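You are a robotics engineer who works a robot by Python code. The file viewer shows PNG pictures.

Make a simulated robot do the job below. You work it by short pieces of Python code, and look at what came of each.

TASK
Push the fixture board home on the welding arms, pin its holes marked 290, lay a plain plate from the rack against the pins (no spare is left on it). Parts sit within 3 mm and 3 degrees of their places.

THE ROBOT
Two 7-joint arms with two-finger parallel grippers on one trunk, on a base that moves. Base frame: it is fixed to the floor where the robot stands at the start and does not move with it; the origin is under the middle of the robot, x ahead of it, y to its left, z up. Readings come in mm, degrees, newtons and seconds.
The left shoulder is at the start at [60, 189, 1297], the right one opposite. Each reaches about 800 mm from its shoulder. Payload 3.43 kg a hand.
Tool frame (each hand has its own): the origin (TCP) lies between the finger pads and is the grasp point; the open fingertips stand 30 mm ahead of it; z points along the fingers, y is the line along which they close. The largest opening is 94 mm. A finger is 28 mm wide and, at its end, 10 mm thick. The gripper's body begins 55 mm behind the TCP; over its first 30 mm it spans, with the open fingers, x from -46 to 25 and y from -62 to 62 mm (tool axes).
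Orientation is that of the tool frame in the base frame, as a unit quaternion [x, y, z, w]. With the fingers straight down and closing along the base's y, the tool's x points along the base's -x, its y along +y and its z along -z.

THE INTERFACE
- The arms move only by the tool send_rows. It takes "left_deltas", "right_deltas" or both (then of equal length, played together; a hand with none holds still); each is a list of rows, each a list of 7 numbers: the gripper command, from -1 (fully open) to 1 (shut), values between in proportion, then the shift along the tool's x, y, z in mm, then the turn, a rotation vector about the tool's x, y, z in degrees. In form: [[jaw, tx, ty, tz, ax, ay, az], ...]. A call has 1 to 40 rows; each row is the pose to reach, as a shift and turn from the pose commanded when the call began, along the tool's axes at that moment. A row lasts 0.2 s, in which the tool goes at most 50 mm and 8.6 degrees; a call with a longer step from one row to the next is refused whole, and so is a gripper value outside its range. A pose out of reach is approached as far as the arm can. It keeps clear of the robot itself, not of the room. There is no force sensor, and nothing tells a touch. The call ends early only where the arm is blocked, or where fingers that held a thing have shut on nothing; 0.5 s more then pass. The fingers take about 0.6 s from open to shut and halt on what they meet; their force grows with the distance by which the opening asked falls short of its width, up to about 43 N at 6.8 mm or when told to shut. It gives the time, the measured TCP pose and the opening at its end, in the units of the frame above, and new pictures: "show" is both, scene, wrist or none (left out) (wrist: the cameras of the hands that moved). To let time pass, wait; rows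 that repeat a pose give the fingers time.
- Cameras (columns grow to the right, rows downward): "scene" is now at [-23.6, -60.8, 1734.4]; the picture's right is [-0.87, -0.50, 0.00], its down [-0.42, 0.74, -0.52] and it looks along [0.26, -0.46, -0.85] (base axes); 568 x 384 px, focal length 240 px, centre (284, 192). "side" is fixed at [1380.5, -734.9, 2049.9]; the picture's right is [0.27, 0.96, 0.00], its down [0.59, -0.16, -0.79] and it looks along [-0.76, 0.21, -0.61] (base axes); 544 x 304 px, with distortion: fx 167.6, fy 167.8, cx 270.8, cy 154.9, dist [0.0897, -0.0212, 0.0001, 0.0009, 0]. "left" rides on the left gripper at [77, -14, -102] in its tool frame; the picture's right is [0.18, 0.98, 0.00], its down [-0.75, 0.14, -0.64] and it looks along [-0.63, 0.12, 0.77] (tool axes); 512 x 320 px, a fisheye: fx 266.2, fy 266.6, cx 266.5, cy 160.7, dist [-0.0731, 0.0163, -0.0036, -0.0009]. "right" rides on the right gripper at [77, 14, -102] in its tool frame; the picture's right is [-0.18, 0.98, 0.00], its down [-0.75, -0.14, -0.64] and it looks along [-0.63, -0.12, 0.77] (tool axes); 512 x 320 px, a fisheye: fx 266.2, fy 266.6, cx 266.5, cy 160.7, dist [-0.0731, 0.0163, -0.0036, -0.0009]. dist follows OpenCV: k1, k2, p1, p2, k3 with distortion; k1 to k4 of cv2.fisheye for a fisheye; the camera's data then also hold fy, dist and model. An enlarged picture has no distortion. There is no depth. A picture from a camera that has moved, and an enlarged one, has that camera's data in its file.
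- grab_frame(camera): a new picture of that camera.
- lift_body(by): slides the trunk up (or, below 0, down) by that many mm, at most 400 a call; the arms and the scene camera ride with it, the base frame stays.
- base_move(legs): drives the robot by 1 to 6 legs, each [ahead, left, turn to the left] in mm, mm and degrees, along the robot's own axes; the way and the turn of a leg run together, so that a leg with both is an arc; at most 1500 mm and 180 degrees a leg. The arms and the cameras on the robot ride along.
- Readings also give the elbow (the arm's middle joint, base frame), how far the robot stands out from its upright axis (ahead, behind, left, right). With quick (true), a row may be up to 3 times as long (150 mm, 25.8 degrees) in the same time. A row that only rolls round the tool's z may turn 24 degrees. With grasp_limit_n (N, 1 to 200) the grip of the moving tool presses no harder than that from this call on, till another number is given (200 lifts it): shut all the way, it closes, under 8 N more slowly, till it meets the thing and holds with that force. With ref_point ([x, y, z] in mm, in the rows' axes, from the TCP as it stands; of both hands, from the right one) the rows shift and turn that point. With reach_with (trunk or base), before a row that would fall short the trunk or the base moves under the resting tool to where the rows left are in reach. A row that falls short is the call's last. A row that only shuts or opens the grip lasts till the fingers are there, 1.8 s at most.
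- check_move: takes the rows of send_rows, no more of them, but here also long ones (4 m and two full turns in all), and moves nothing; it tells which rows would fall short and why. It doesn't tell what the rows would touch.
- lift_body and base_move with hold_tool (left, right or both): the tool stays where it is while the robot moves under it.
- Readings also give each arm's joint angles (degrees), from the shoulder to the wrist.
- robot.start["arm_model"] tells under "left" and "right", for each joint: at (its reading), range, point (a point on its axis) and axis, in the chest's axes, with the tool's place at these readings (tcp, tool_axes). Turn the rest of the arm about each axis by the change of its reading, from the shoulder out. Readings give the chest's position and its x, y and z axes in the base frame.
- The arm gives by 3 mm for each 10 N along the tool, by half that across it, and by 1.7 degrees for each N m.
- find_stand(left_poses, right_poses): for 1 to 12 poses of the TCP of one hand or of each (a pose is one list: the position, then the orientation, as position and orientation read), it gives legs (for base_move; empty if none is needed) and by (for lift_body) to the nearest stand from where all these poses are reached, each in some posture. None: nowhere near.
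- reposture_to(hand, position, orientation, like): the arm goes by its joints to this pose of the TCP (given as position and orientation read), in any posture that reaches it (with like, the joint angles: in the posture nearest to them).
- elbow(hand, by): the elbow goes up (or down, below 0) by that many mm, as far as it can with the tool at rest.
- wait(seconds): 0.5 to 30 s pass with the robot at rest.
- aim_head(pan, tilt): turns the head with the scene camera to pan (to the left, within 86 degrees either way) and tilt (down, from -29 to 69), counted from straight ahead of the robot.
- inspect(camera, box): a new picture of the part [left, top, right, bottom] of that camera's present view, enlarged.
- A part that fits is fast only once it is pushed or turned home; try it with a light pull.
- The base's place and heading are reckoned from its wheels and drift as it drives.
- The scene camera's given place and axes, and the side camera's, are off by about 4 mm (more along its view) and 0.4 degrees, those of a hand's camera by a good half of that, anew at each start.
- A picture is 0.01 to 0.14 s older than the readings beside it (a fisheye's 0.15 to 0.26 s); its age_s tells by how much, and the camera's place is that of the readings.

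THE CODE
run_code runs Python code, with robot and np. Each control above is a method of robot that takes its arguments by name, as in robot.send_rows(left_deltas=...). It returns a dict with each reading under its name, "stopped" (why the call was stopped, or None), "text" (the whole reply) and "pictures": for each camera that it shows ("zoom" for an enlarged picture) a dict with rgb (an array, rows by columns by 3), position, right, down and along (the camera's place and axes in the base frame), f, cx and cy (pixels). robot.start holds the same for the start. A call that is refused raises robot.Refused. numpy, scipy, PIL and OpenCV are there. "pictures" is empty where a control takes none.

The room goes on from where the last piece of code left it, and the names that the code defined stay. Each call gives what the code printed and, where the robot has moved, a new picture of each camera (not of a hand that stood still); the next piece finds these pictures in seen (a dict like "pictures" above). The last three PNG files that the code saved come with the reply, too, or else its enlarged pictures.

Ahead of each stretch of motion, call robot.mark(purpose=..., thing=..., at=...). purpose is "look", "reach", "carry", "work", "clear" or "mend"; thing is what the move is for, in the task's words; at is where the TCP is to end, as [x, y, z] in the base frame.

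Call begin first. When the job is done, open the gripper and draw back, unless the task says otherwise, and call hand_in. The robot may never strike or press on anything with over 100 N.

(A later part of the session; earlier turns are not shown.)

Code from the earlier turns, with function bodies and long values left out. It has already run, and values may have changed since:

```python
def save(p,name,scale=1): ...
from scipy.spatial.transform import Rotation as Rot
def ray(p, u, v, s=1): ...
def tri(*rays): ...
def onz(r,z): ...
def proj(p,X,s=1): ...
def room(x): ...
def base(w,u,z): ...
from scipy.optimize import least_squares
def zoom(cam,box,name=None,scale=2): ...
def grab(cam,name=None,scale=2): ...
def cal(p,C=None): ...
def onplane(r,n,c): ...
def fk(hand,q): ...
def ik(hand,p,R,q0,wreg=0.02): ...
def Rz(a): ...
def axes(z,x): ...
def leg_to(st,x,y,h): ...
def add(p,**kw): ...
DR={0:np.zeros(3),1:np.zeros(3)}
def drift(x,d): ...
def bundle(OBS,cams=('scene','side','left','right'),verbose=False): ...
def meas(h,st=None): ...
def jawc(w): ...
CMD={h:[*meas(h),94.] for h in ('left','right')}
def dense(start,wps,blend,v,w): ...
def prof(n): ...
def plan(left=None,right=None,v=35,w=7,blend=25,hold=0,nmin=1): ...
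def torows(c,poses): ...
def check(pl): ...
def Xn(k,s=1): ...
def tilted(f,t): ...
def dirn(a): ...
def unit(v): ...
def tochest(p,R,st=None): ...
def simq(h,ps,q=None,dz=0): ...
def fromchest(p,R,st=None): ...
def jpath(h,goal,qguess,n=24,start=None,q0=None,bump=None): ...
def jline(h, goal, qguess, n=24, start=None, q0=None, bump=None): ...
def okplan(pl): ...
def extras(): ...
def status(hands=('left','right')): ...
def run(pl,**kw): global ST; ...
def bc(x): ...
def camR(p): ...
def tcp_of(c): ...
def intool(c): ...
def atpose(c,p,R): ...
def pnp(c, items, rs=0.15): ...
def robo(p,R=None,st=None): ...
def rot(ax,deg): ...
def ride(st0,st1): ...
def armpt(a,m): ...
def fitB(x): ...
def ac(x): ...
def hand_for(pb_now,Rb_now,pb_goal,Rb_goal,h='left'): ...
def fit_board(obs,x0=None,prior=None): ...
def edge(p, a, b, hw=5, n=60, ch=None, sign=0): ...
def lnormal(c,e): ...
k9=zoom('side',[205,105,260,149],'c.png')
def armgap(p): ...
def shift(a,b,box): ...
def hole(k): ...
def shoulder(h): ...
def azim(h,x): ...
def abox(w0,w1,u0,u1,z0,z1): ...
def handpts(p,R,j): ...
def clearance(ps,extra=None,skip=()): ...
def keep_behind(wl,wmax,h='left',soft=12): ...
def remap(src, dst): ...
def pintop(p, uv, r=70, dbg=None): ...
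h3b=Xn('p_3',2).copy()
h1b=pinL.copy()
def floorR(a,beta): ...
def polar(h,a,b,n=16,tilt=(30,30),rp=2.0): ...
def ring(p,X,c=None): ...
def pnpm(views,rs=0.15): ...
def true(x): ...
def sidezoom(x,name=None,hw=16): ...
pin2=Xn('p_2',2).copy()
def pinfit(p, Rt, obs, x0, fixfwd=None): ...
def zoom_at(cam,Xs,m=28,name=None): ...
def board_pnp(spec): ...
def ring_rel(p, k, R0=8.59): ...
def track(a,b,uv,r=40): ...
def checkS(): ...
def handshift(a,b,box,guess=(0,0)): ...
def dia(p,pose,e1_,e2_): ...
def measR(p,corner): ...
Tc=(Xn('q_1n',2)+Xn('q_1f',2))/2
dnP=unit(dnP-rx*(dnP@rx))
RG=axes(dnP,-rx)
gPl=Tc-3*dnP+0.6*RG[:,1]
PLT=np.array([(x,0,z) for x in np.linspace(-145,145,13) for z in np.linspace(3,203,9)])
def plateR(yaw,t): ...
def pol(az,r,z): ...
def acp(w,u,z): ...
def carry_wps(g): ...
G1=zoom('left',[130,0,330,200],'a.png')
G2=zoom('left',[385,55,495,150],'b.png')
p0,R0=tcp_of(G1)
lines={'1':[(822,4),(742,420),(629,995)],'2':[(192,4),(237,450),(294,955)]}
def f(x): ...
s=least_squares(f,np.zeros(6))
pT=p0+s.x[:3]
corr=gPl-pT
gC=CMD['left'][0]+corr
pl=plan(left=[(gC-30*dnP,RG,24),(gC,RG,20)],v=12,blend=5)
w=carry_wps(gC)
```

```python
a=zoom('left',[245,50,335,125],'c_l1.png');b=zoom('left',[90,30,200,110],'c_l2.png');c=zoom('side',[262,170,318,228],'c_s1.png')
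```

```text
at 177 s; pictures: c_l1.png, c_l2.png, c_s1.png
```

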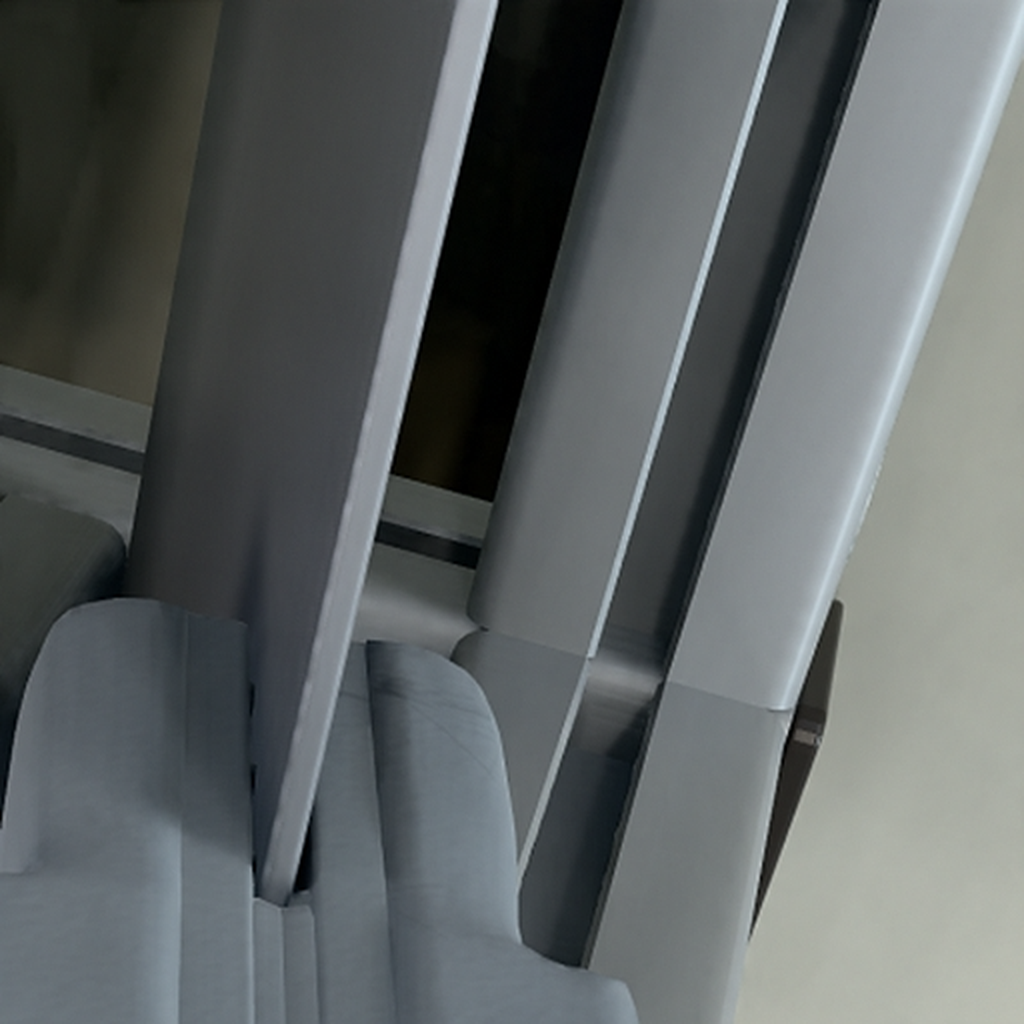

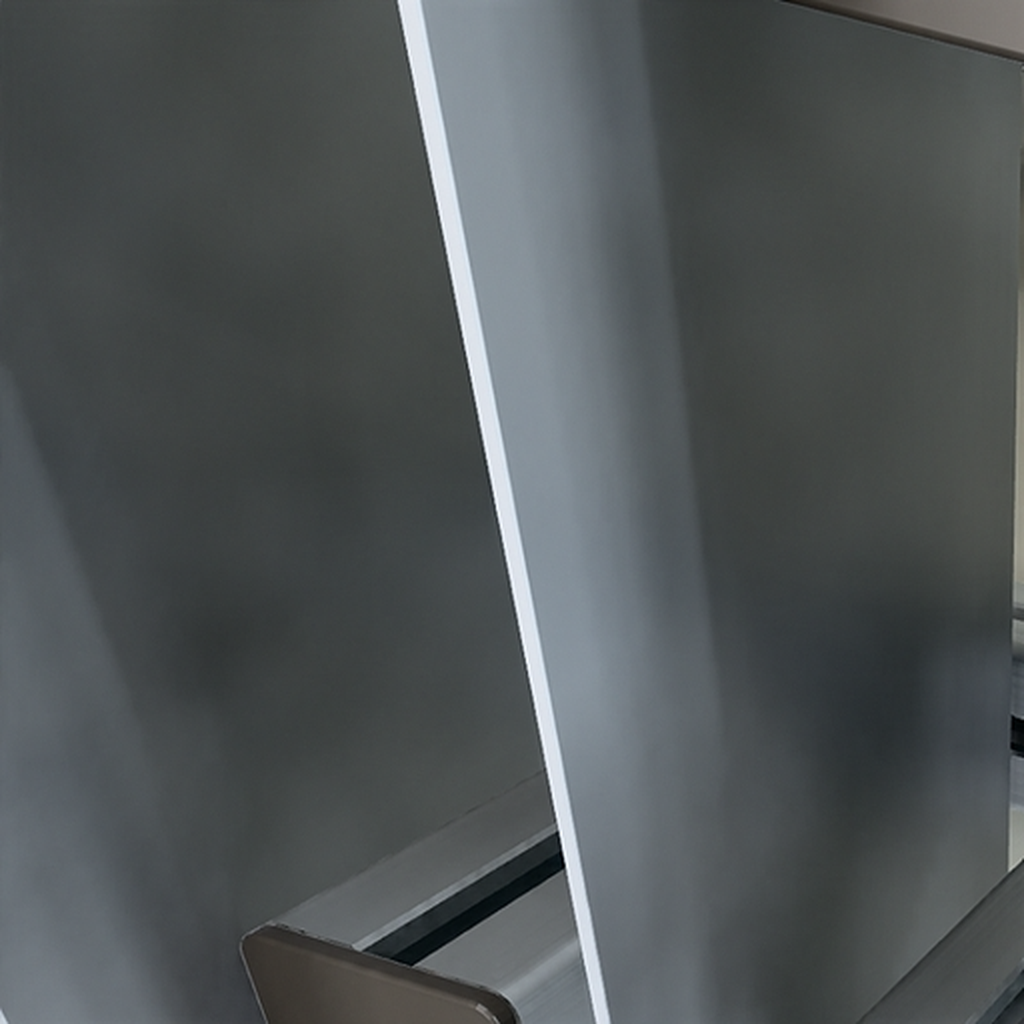

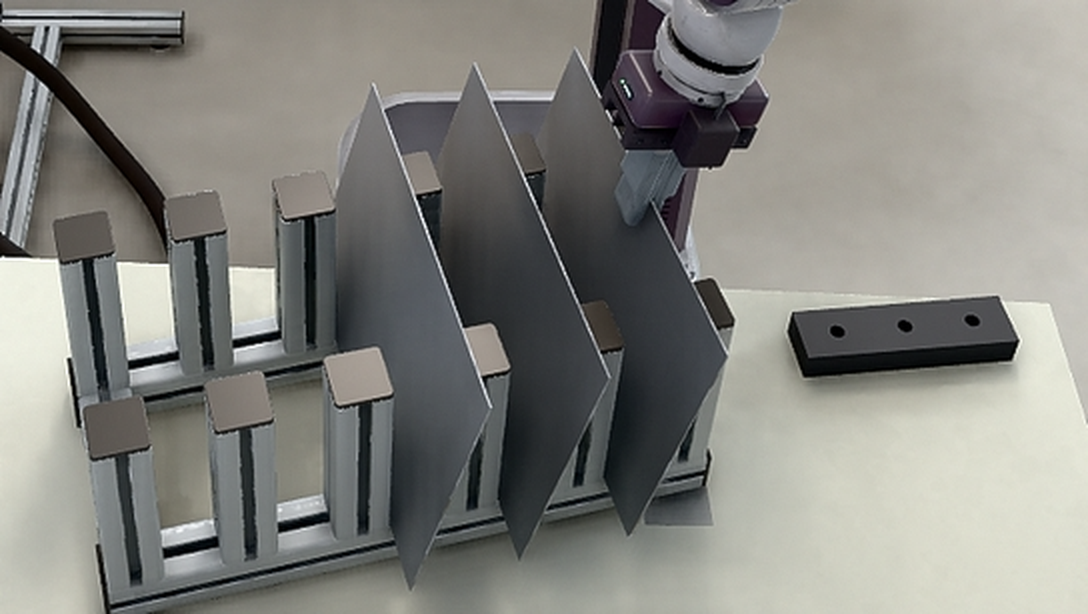

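```python
L0=zoom('left',[200,0,380,135])
wp=carry_wps(gC)
pl=plan(left=wp[:7],v=34,w=6,blend=18,hold=0)
if okplan(pl):
    print(clearance(pl['left'],extra=PLT))
    robot.mark(purpose='carry',thing='plain plate',at=[float(x) for x in acp(-73,1,10)])
    run(pl)
```

```text
31 rows; every row is in reach
{'board': (120, 24), 'rack': (0, 0)}
None
left pos [ 242.7 -628.8 1282.5] err [-5.1 -2.8 -0.5] rot err(base) [0.66, 0.1, -0.15] width 1.3 q [23.0, -1.6, 41.4, 123.2, 1.3, -34.4, 89.4]
chest [-21.5, -151.1, 1400.4] stopped None []
at 184 s; pictures: scene, left, side, 342_zoom.png
```

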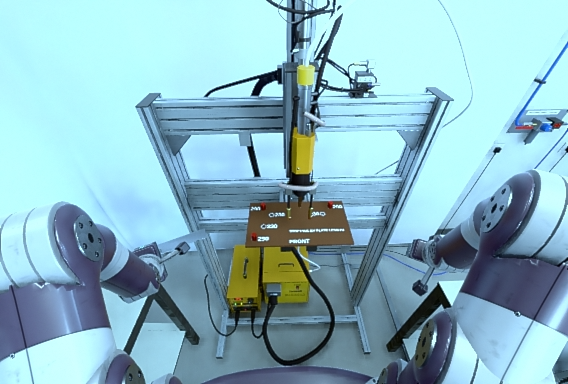

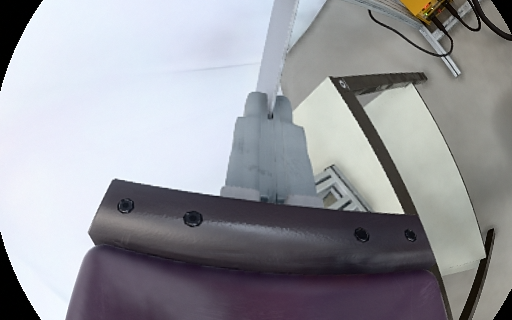

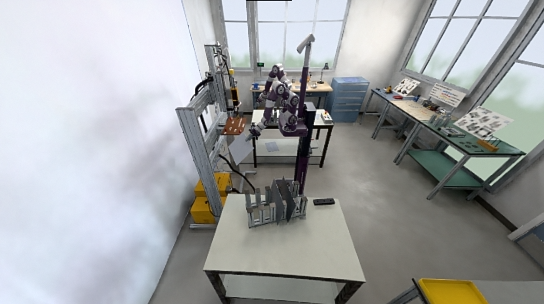

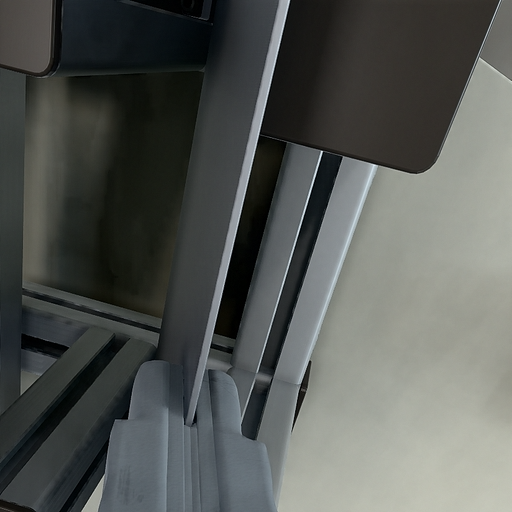

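```python
L1=zoom('left',[200,0,380,135],'d_l.png')
s1=zoom('side',[200,105,290,180],'d_s.png')
s2=zoom('side',[240,170,318,232],'d_r.png')
P,Rm=meas('left')[:2]
print(P,ac(P))
cs=cal(s1)
for x in (-145,145):
    for z in (3,203):
        X=P+Rm@np.array([x,0,z]);print(x,z,np.round(ac(X),1),np.round(proj(cs,true(X),2),1))
```

```text
[ 242.7 -628.8 1282.5] [-126.5  415.4  104.4]
-145 3 [-185.3  548.   102.7] [611.8 349. ]
-145 203 [-43.7 613.7 -22.2] [468.4 491.3]
145 3 [-63.5 284.8 102.4] [523.3 210.6]
145 203 [ 78.2 350.6 -22.5] [400.5 336.2]
at 184 s; pictures: d_l.png, d_s.png, d_r.png
```

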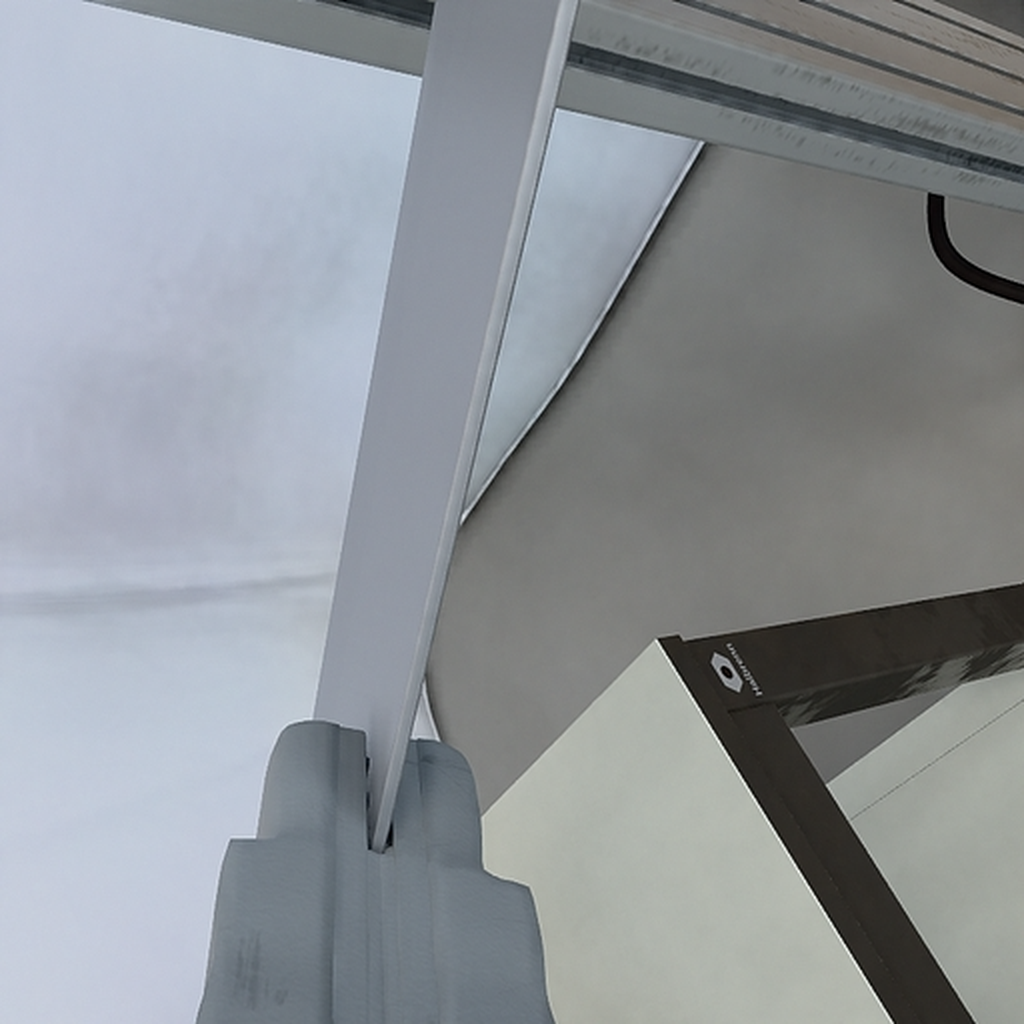

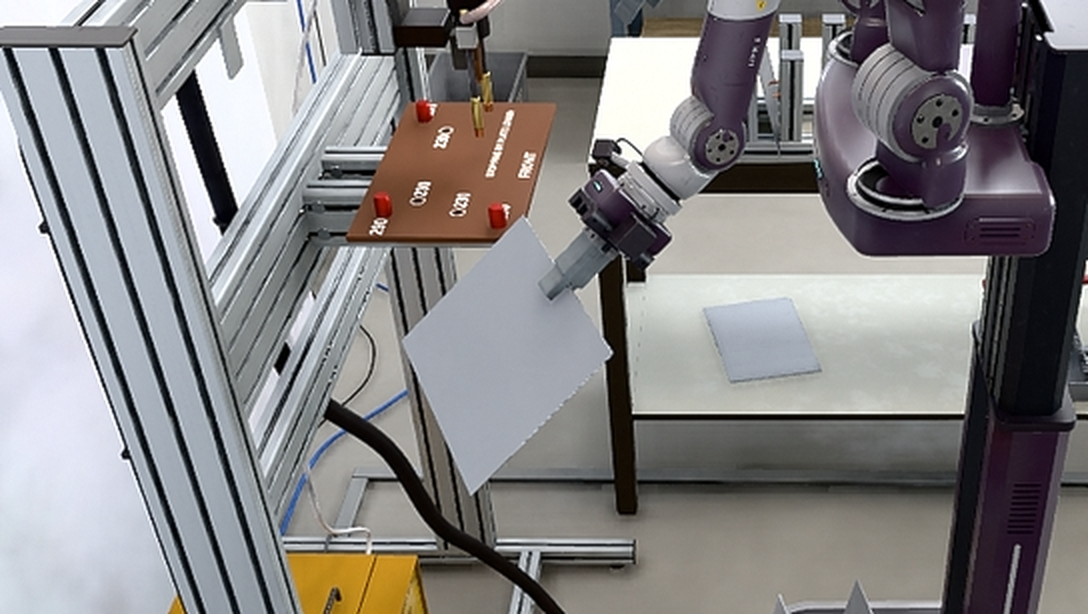

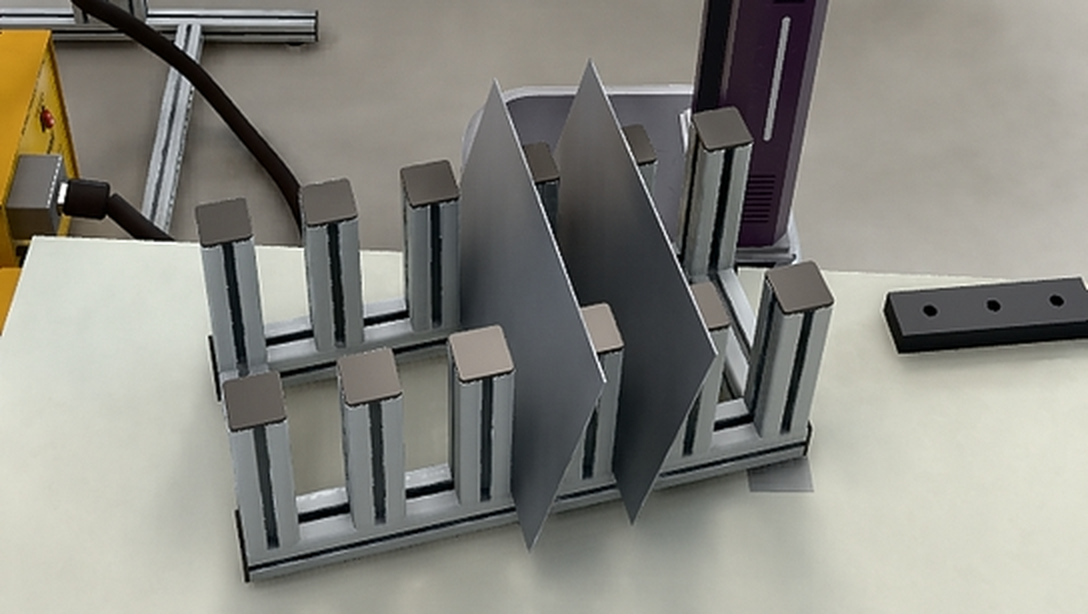

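```python
pl=plan(left=[wp[7],wp[8],(acp(-47,340,51),plateR(3,91),0)],v=34,w=6,blend=18,hold=1)
if okplan(pl):
    print(clearance(pl['left'],extra=PLT))
    run(pl)
L2=zoom('left',[200,0,380,135],'d_l.png')
s1=zoom('side',[195,100,275,165],'d_s.png')
s3=zoom('scene',[130,160,370,280],'d_c.png')
P,Rm=meas('left')[:2]
print(P,ac(P))
cs=cal(s1);cc=cal(s3)
for x in (-145,145):
    for z in (3,203):
        X=P+Rm@np.array([x,0,z]);print(x,z,np.round(ac(X),1),np.round(proj(cs,true(X),2),1),np.round(proj(cc,X,2),1))
```

```text
13 rows; every row is in reach
{'board': (40, 11), 'beam': (90, 8), 'postL': (64, 11), 'pinhL': (66, 11), 'pinhS': (35, 11)}
None
left pos [ 150.9 -694.  1229.1] err [-2.1 -2.2  0. ] rot err(base) [0.42, -0.19, 0.09] width 1.3 q [16.5, 28.0, 64.3, 91.5, -14.5, -94.4, 88.9]
chest [-20.0, -151.3, 1400.3] stopped None []
[ 150.9 -694.  1229.1] [-44.4 338.4  51. ]
-145 3 [-49.2 483.3  51.4] [572.  453.9] [ 92.4 500.8]
-145 203 [150.5 494.1  53.3] [342.  457.5] [175.8 293.2]
145 3 [-33.6 193.8  50.8] [602.3 289.8] [525.7 471.1]
145 203 [166.1 204.5  52.7] [404.8 292. ] [539.  271.5]
at 188 s; pictures: scene, left, side, d_l.png, d_s.png, d_c.png
```

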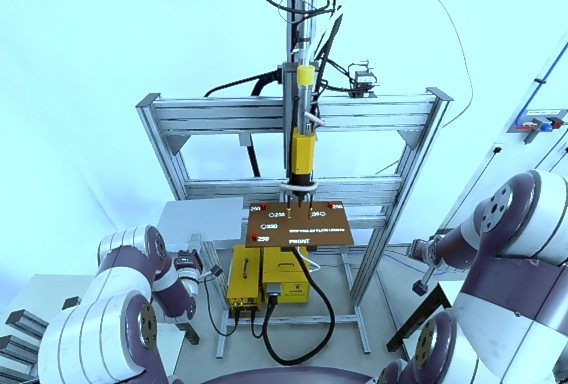

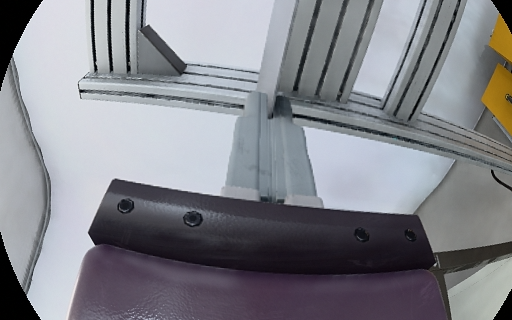

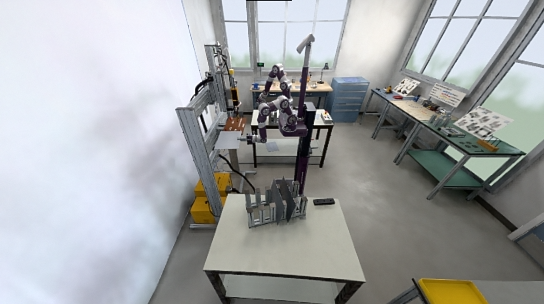

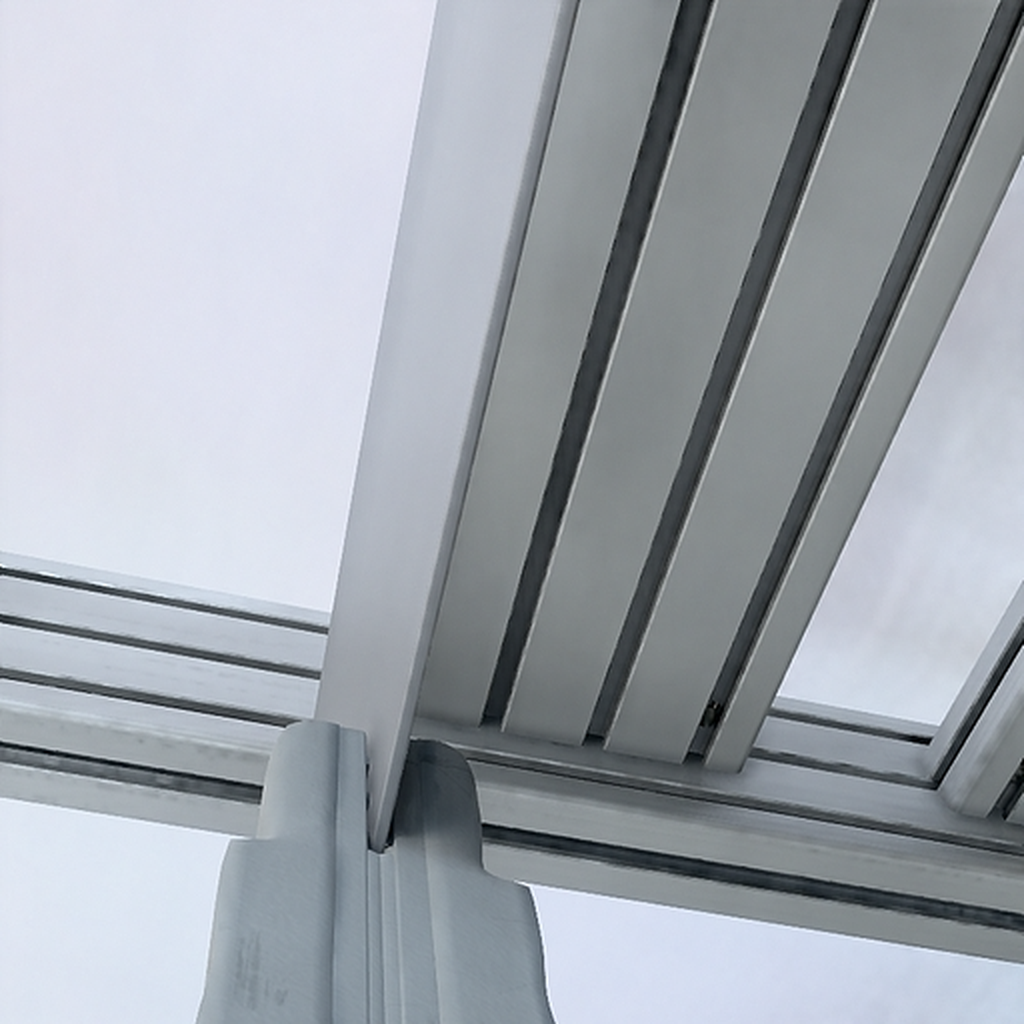

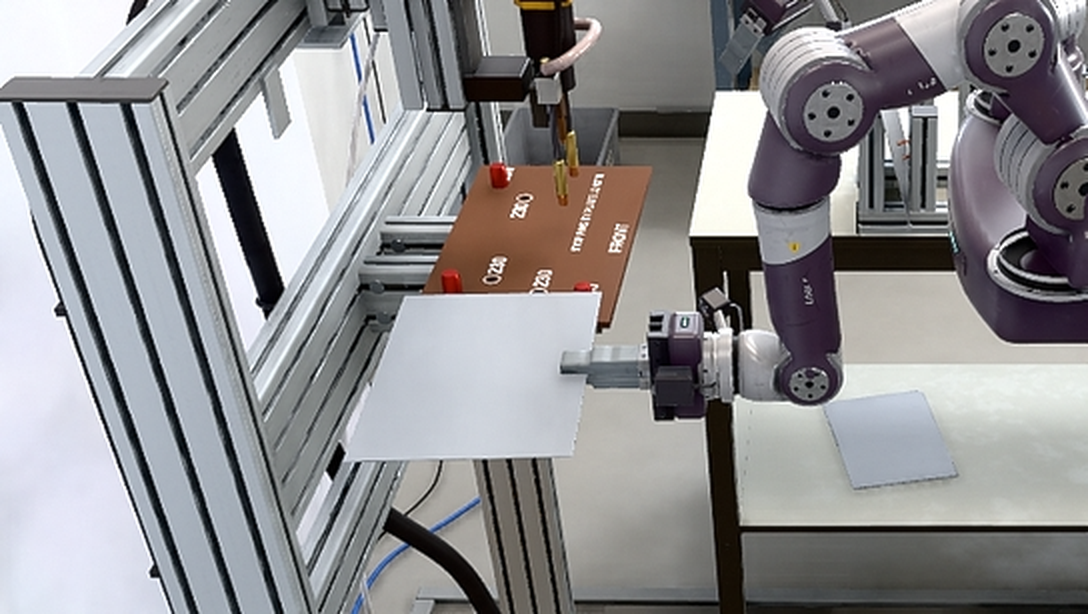

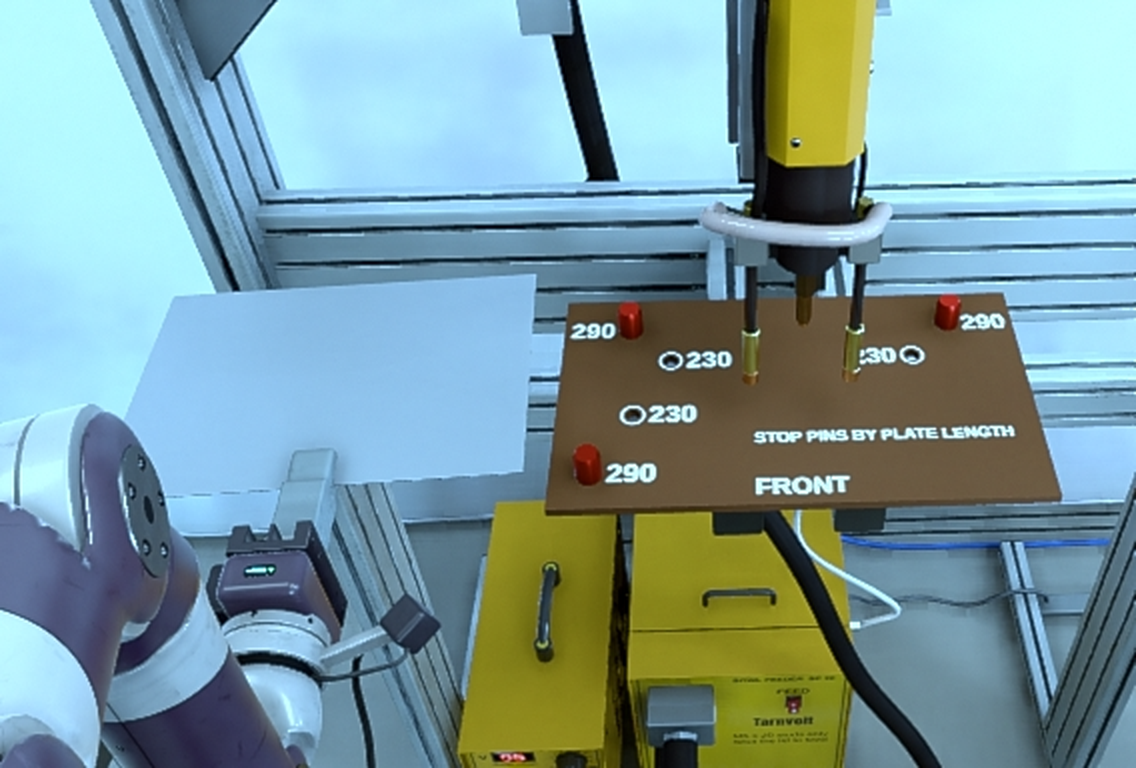

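```python
def sray(c,u,v):
    o,d=ray(c,u,v,2);return drift(o,DR[2]),Rz(DR[2][2])@d
def T2(su,cu,cs_=None,cc_=None):
    x,e=tri(sray(cs_ or cs,*su),ray(cc_ or cc,*cu,2));return np.round(ac(x),1),np.round(e,1)
for n,su,cu in [('FR',(602,293),(523,472)),('BR',(403,296),(535,274)),('BL',(342,461),(174,297)),
   ('boardFR',(652,167),(1061,496)),('boardFL',(610,322),(546,511)),('pinR top',(498.5,166),(949,299)),('pinL top',(451,274),(630,306)),('pinS top',(583,286),(586,451)),
   ('legL',(562,205),(751,381)),('legR',(574,175),(850,379))]:
    print(n,*T2(su,cu))
for k in ['hL','hR','hS','frontL','frontR']: print(k,np.round(ac(hole(k)),1))
g=zoom('side',[222,108,248,124],'d_g.png')
```

```text
FR [-33.1 196.   48.6] [0.4 0.4]
BR [167.2 208.2  49.8] [0.5 0.5]
BL [149.9 496.2  50.6] [0.7 0.7]
boardFR [ -35.2 -182.4    7.7] [0. 0.]
boardFL [-35.8 184.8   7.3] [0. 0.]
pinR top [ 139.6 -128.3   34.2] [1. 1.]
pinL top [139.7 130.8  34. ] [1.9 1.9]
pinS top [ -5.4 156.1  34.1] [0.8 0.8]
legL [31.3 36.4 65.6] [1. 1.]
legR [ 29.5 -34.8  67. ] [0.9 0.9]
hL [140.  131.3   8. ]
hR [ 140.4 -128.7    8. ]
hS [ -5.6 156.2   8. ]
frontL [-34.9 186.1   8. ]
frontR [ -34.3 -183.9    8. ]
at 188 s; pictures: d_g.png
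```

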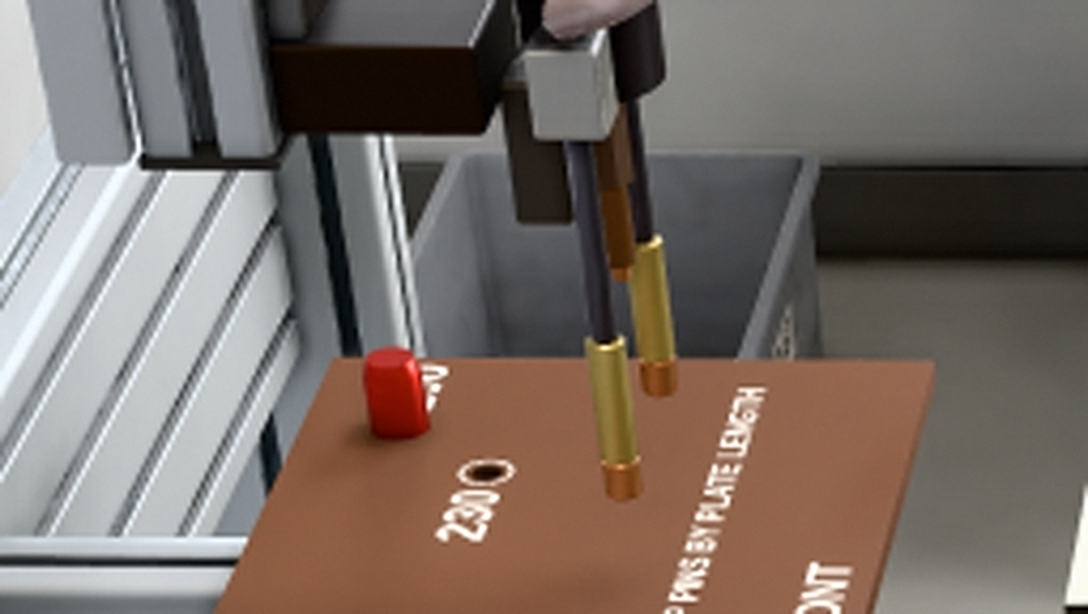

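```python
RP=plateR(-0.35,91)
pl=plan(left=[(acp(-58,250,51),RP,0),(acp(-85,-10,51),RP,0),(acp(-85,-10,20),RP,0)],v=34,w=6,blend=12,hold=1)
print(np.round([ac(p[0]) for p in pl['left']],1))
if okplan(pl):
    print(clearance(pl['left'],extra=PLT))
```

```text
[[-48.  332.2  51. ]
 [-49.9 316.5  51. ]
 [-52.7 293.   51. ]
 [-56.6 261.7  51. ]
 [-60.  230.4  51. ]
 [-63.3 199.   51. ]
 [-66.6 167.7  51. ]
 [-69.8 136.3  51. ]
 [-73.1 104.9  51. ]
 [-76.3  73.5  51. ]
 [-79.6  42.2  51. ]
 [-82.8  10.8  51. ]
 [-84.9  -9.4  43.6]
 [-85.  -10.   27.9]
 [-85.  -10.   20. ]
 [-85.  -10.   20. ]]
16 rows; every row is in reach
{'board': (9, 14), 'arms': (22, 14), 'legs': (11, 6), 'gun': (89, 9), 'beam': (99, 0), 'postL': (66, 0), 'pinhL': (11, 13), 'pinhR': (13, 13), 'pinhS': (12, 13)}
None
at 188 s; pictures: scene, side
```

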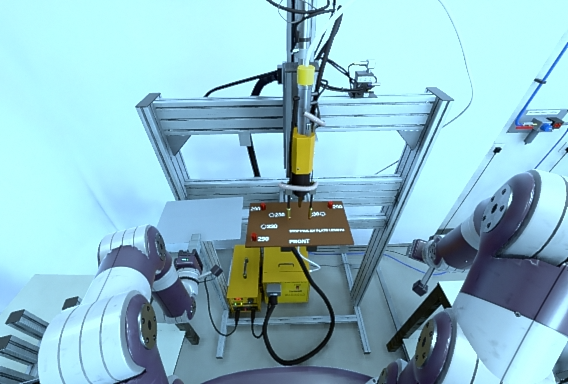

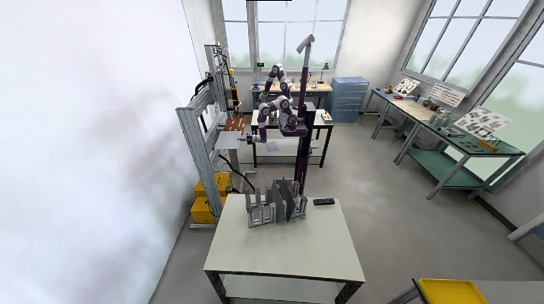

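```python
pl=plan(left=[(acp(-58,250,51),RP,0),(acp(-85,-9,51),RP,0)],v=27,w=6,blend=12)
pl['left'][-1]=(acp(-85,-9,49.5),RP,0)
pl['left']+=[(acp(-85,-11,z),RP,0) for z in (45,38,30,24,21,21)]
print(np.round([ac(p[0]) for p in pl['left'][-10:]],1))
robot.mark(purpose='carry',thing='plain plate',at=[float(x) for x in acp(-74,1,10)])
run(pl)
L3=zoom('left',[200,0,380,135],'d_l.png')
s1=zoom('side',[205,105,260,149],'d_s.png')
s3=zoom('scene',[225,175,375,265],'d_c.png')
P,Rm=meas('left')[:2]
print(P,ac(P))
cs=cal(s1);cc=cal(s3)
for x in (-145,145):
    for z in (3,203):
        X=P+Rm@np.array([x,0,z]);print(x,z,np.round(ac(X),1),np.round(proj(cs,true(X),2),1),np.round(proj(cc,X,2),1))
```

```text
[[-81.1  28.4  51. ]
 [-83.    9.7  51. ]
 [-84.3  -2.8  51. ]
 [-85.   -9.   49.5]
 [-85.  -11.   45. ]
 [-85.  -11.   38. ]
 [-85.  -11.   30. ]
 [-85.  -11.   24. ]
 [-85.  -11.   21. ]
 [-85.  -11.   21. ]]
left pos [-185.9 -587.  1200.6] err [-2.4 -2.1  1.5] rot err(base) [-0.05, 0.06, -0.06] width 1.3 q [-53.8, 42.3, 56.6, 73.3, 52.4, -86.3, 83.9]
chest [-23.1, -150.3, 1401.0] stopped None []
[-185.9 -587.  1200.6] [-82.5 -12.9  22.5]
-145 3 [-78.5 132.   22.5] [746.5 350.5] [259.9 647. ]
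-145 203 [121.5 130.6  26.2] [469.8 343.1] [283.3 299.6]
145 3 [ -80.5 -158.    22.7] [791.3 174. ] [947.2 631.5]
145 203 [ 119.4 -159.4   26.5] [547.4 167.4] [860.5 286.9]
at 193 s; pictures: scene, left, side, d_l.png, d_s.png, d_c.png
```

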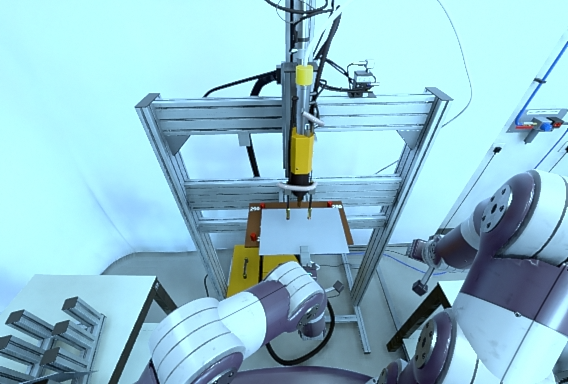

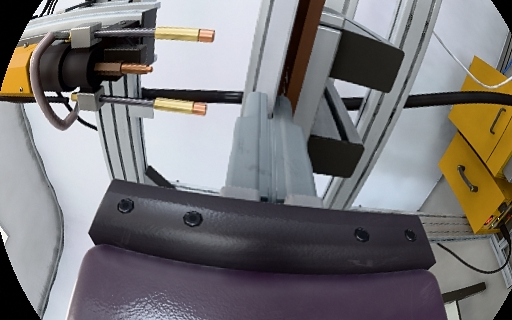

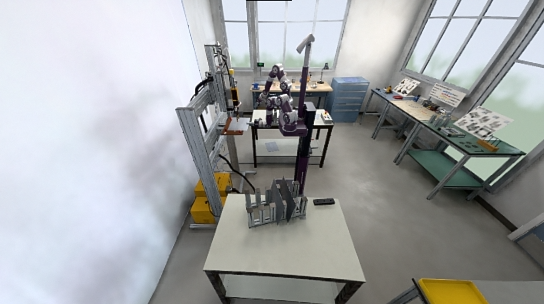

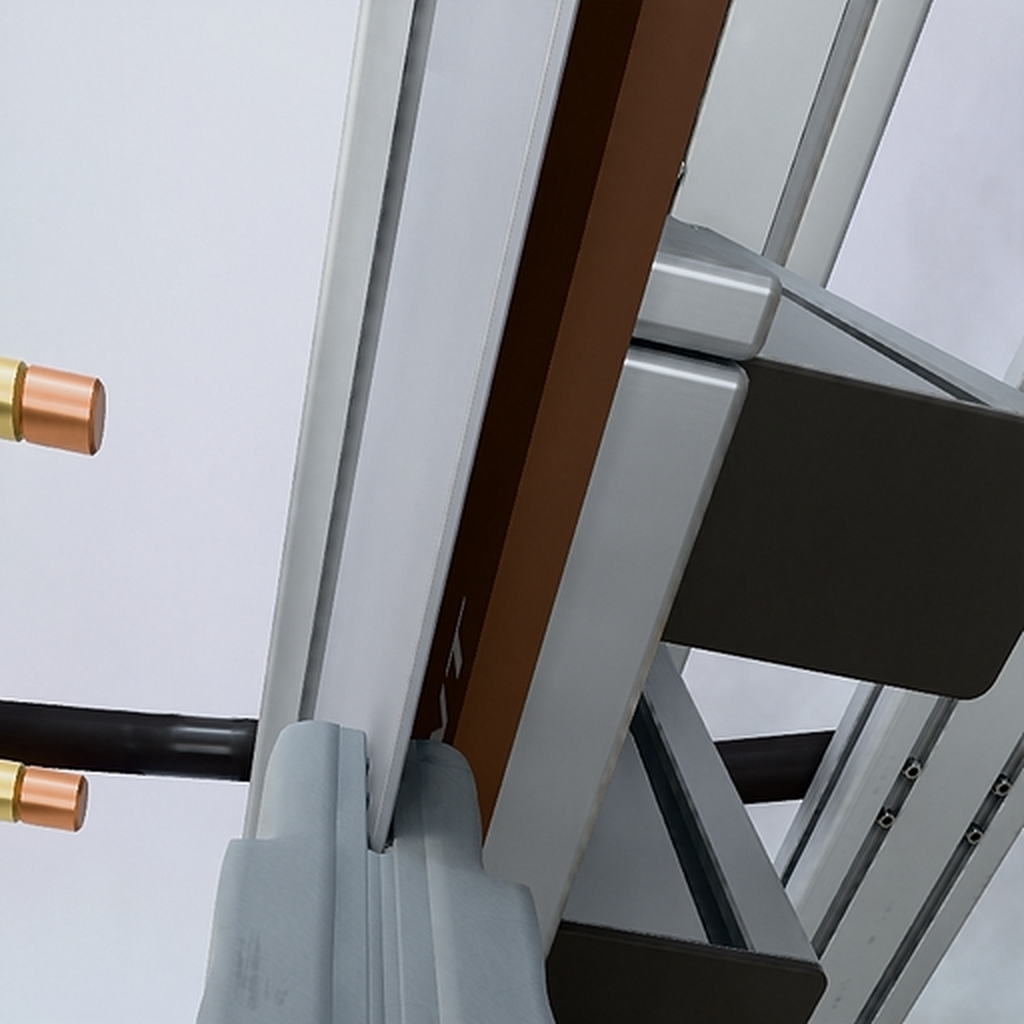

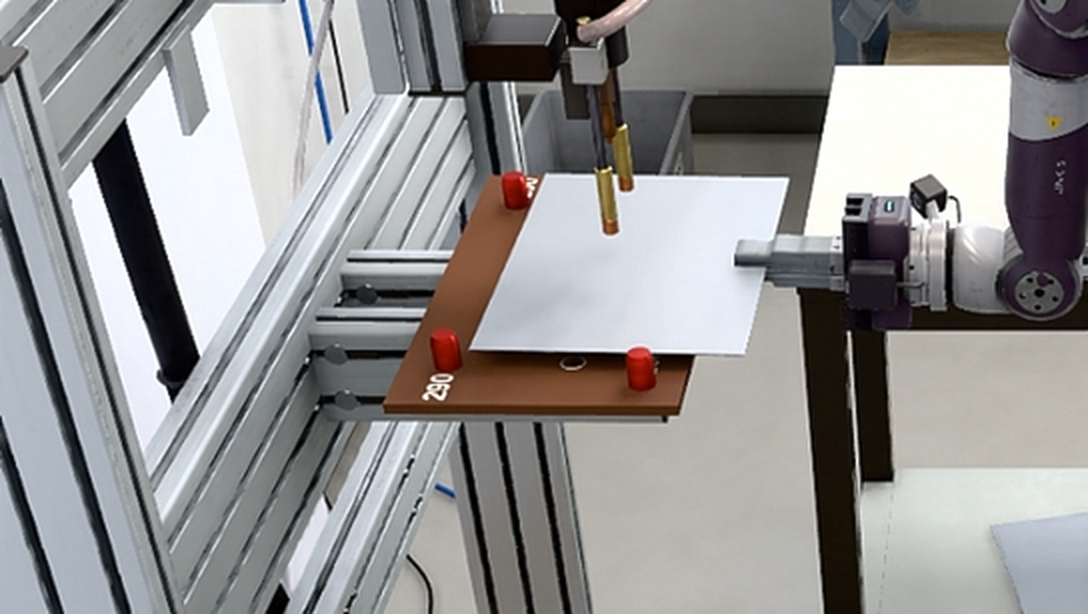

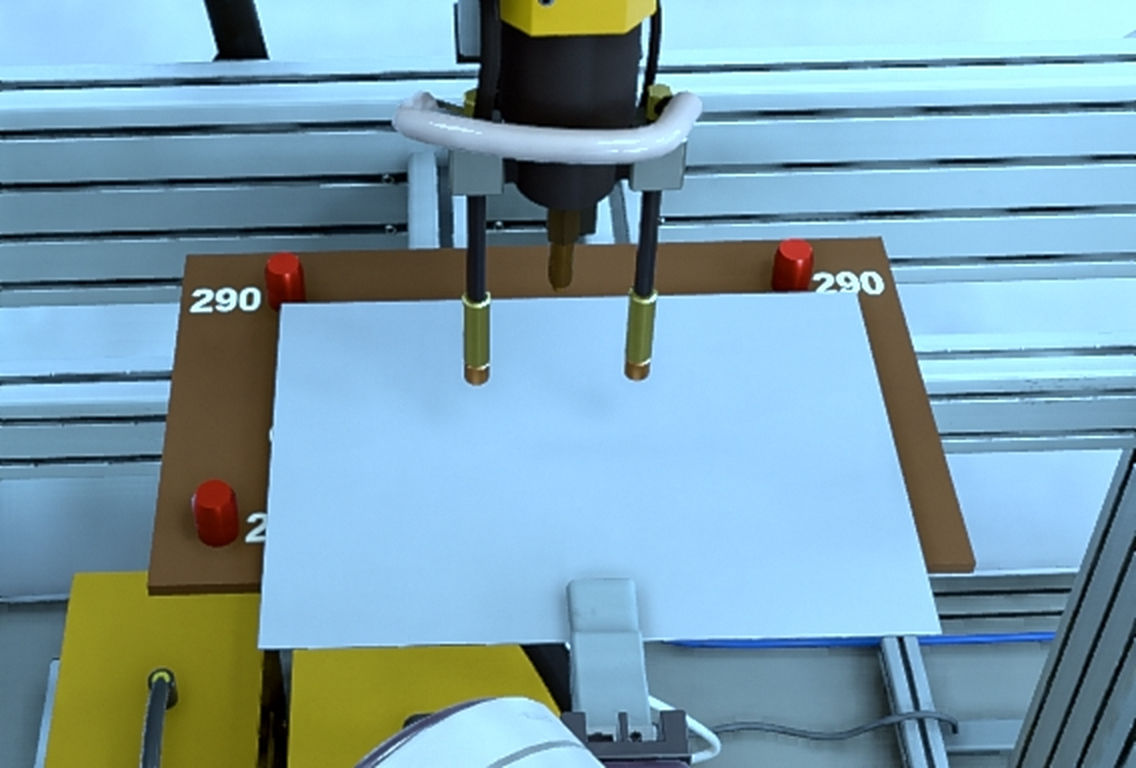

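```python
def isect(l1,l2):
    a=np.cross(np.r_[l1[0],1],np.r_[l1[1],1]);b=np.cross(np.r_[l2[0],1],np.r_[l2[1],1]);x=np.cross(a,b);return x[:2]/x[2]
def corner(p,c,n1,n2,f=(0.02,0.3),ch=None):
    c,n1,n2=map(lambda v:np.array(v,float),(c,n1,n2))
    return isect(edge(p,c+f[0]*(n1-c),c+f[1]*(n1-c),hw=3,n=30,ch=ch),edge(p,c+f[0]*(n2-c),c+f[1]*(n2-c),hw=3,n=30,ch=ch))
def quad(p,Q,**k): return [corner(p,Q[i],Q[i-1],Q[(i+1)%4],**k) for i in range(4)]
Qs=quad(s1,[(746,354),(470,348),(545,174),(789,178)]);Qc=quad(s3,[(259,648),(281,304),(856,292),(942,634)])
for n,a,b in zip(['FL','BL','BR','FR'],Qs,Qc): print(n,np.round(a,1),np.round(b,1),*T2(a,b))
print('board FL',*T2((679.5,405),(148,586)));print('board BL',*T2((384,404),(187,255)))
print('pinL',*T2((443,334.5),(283,260)),'pinR',*T2((514,176),(795,246)),'pinS',*T2((640,352.5),(214,489)))
print('board shift vs homed (px)',shift(k9,s1,[370,365,620,430]))
print(ac(CMD['left'][0]))
```

```text
FL [744.1 353.3] [257.5 649. ] [-77.3 133.2  20.4] [0.7 0.7]
BL [468.3 349. ] [280.6 303.5] [122.8 132.3  22.2] [0.1 0.1]
BR [544.7 173.9] [855.5 290.3] [ 122.1 -158.1   21.3] [0. 0.]
FR [789.2 177.3] [942.2 634.1] [ -79.2 -156.7   20. ] [0.6 0.6]
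board FL [-36.1 185.1   8.4] [0.1 0.1]
board BL [173.9 185.3   7.7] [0.3 0.3]
pinL [140.3 131.1  34.1] [1. 1.] pinR [ 140.6 -128.9   34.1] [1.1 1.1] pinS [ -5.3 155.7  34.6] [1.4 1.4]
board shift vs homed (px) [0.1, 0.42]
[-85. -11.  21.]
at 193 s; pictures: none, as the robot has not moved
```

```python
RP2=plateR(-0.05,90.3)
rows=[(acp(-84.5,-9.5,18),plateR(-0.25,90.8),0),(acp(-83.5,-7.5,14),plateR(-0.15,90.55),0),(acp(-82,-5.5,11),RP2,0),(acp(-80.5,-3,9.7),RP2,0),(acp(-79,-0.5,9.5),RP2,0),(acp(-77.5,1.5,9.5),RP2,0),(acp(-76.5,3,9.5),RP2,0),(acp(-76.5,3,9.5),RP2,0)]
robot.mark(purpose='carry',thing='plain plate',at=[float(x) for x in rows[-1][0]])
run({'left':rows})
L4=zoom('left',[200,0,380,135],'d_l.png')
s1=zoom('side',[205,105,260,149],'d_s.png')
s3=zoom('scene',[225,175,375,265],'d_c.png')
P,Rm=meas('left')[:2]
print(P,ac(P))
cs=cal(s1);cc=cal(s3)
print('board shift vs homed (px)',shift(k9,s1,[370,380,620,430]))
```

```text
left pos [-174.1 -598.1 1187.1] err [-2.6 -2.1 -0.5] rot err(base) [-0.26, 0.08, -0.12] width 1.3 q [-51.2, 43.9, 57.1, 72.4, 50.0, -86.6, 85.1]
chest [-24.8, -148.9, 1400.8] stopped None []
[-174.1 -598.1 1187.1] [-74.    0.8   9. ]
board shift vs homed (px) [0.2, -0.28]
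at 195 s; pictures: scene, left, side, d_l.png, d_s.png, d_c.png
```

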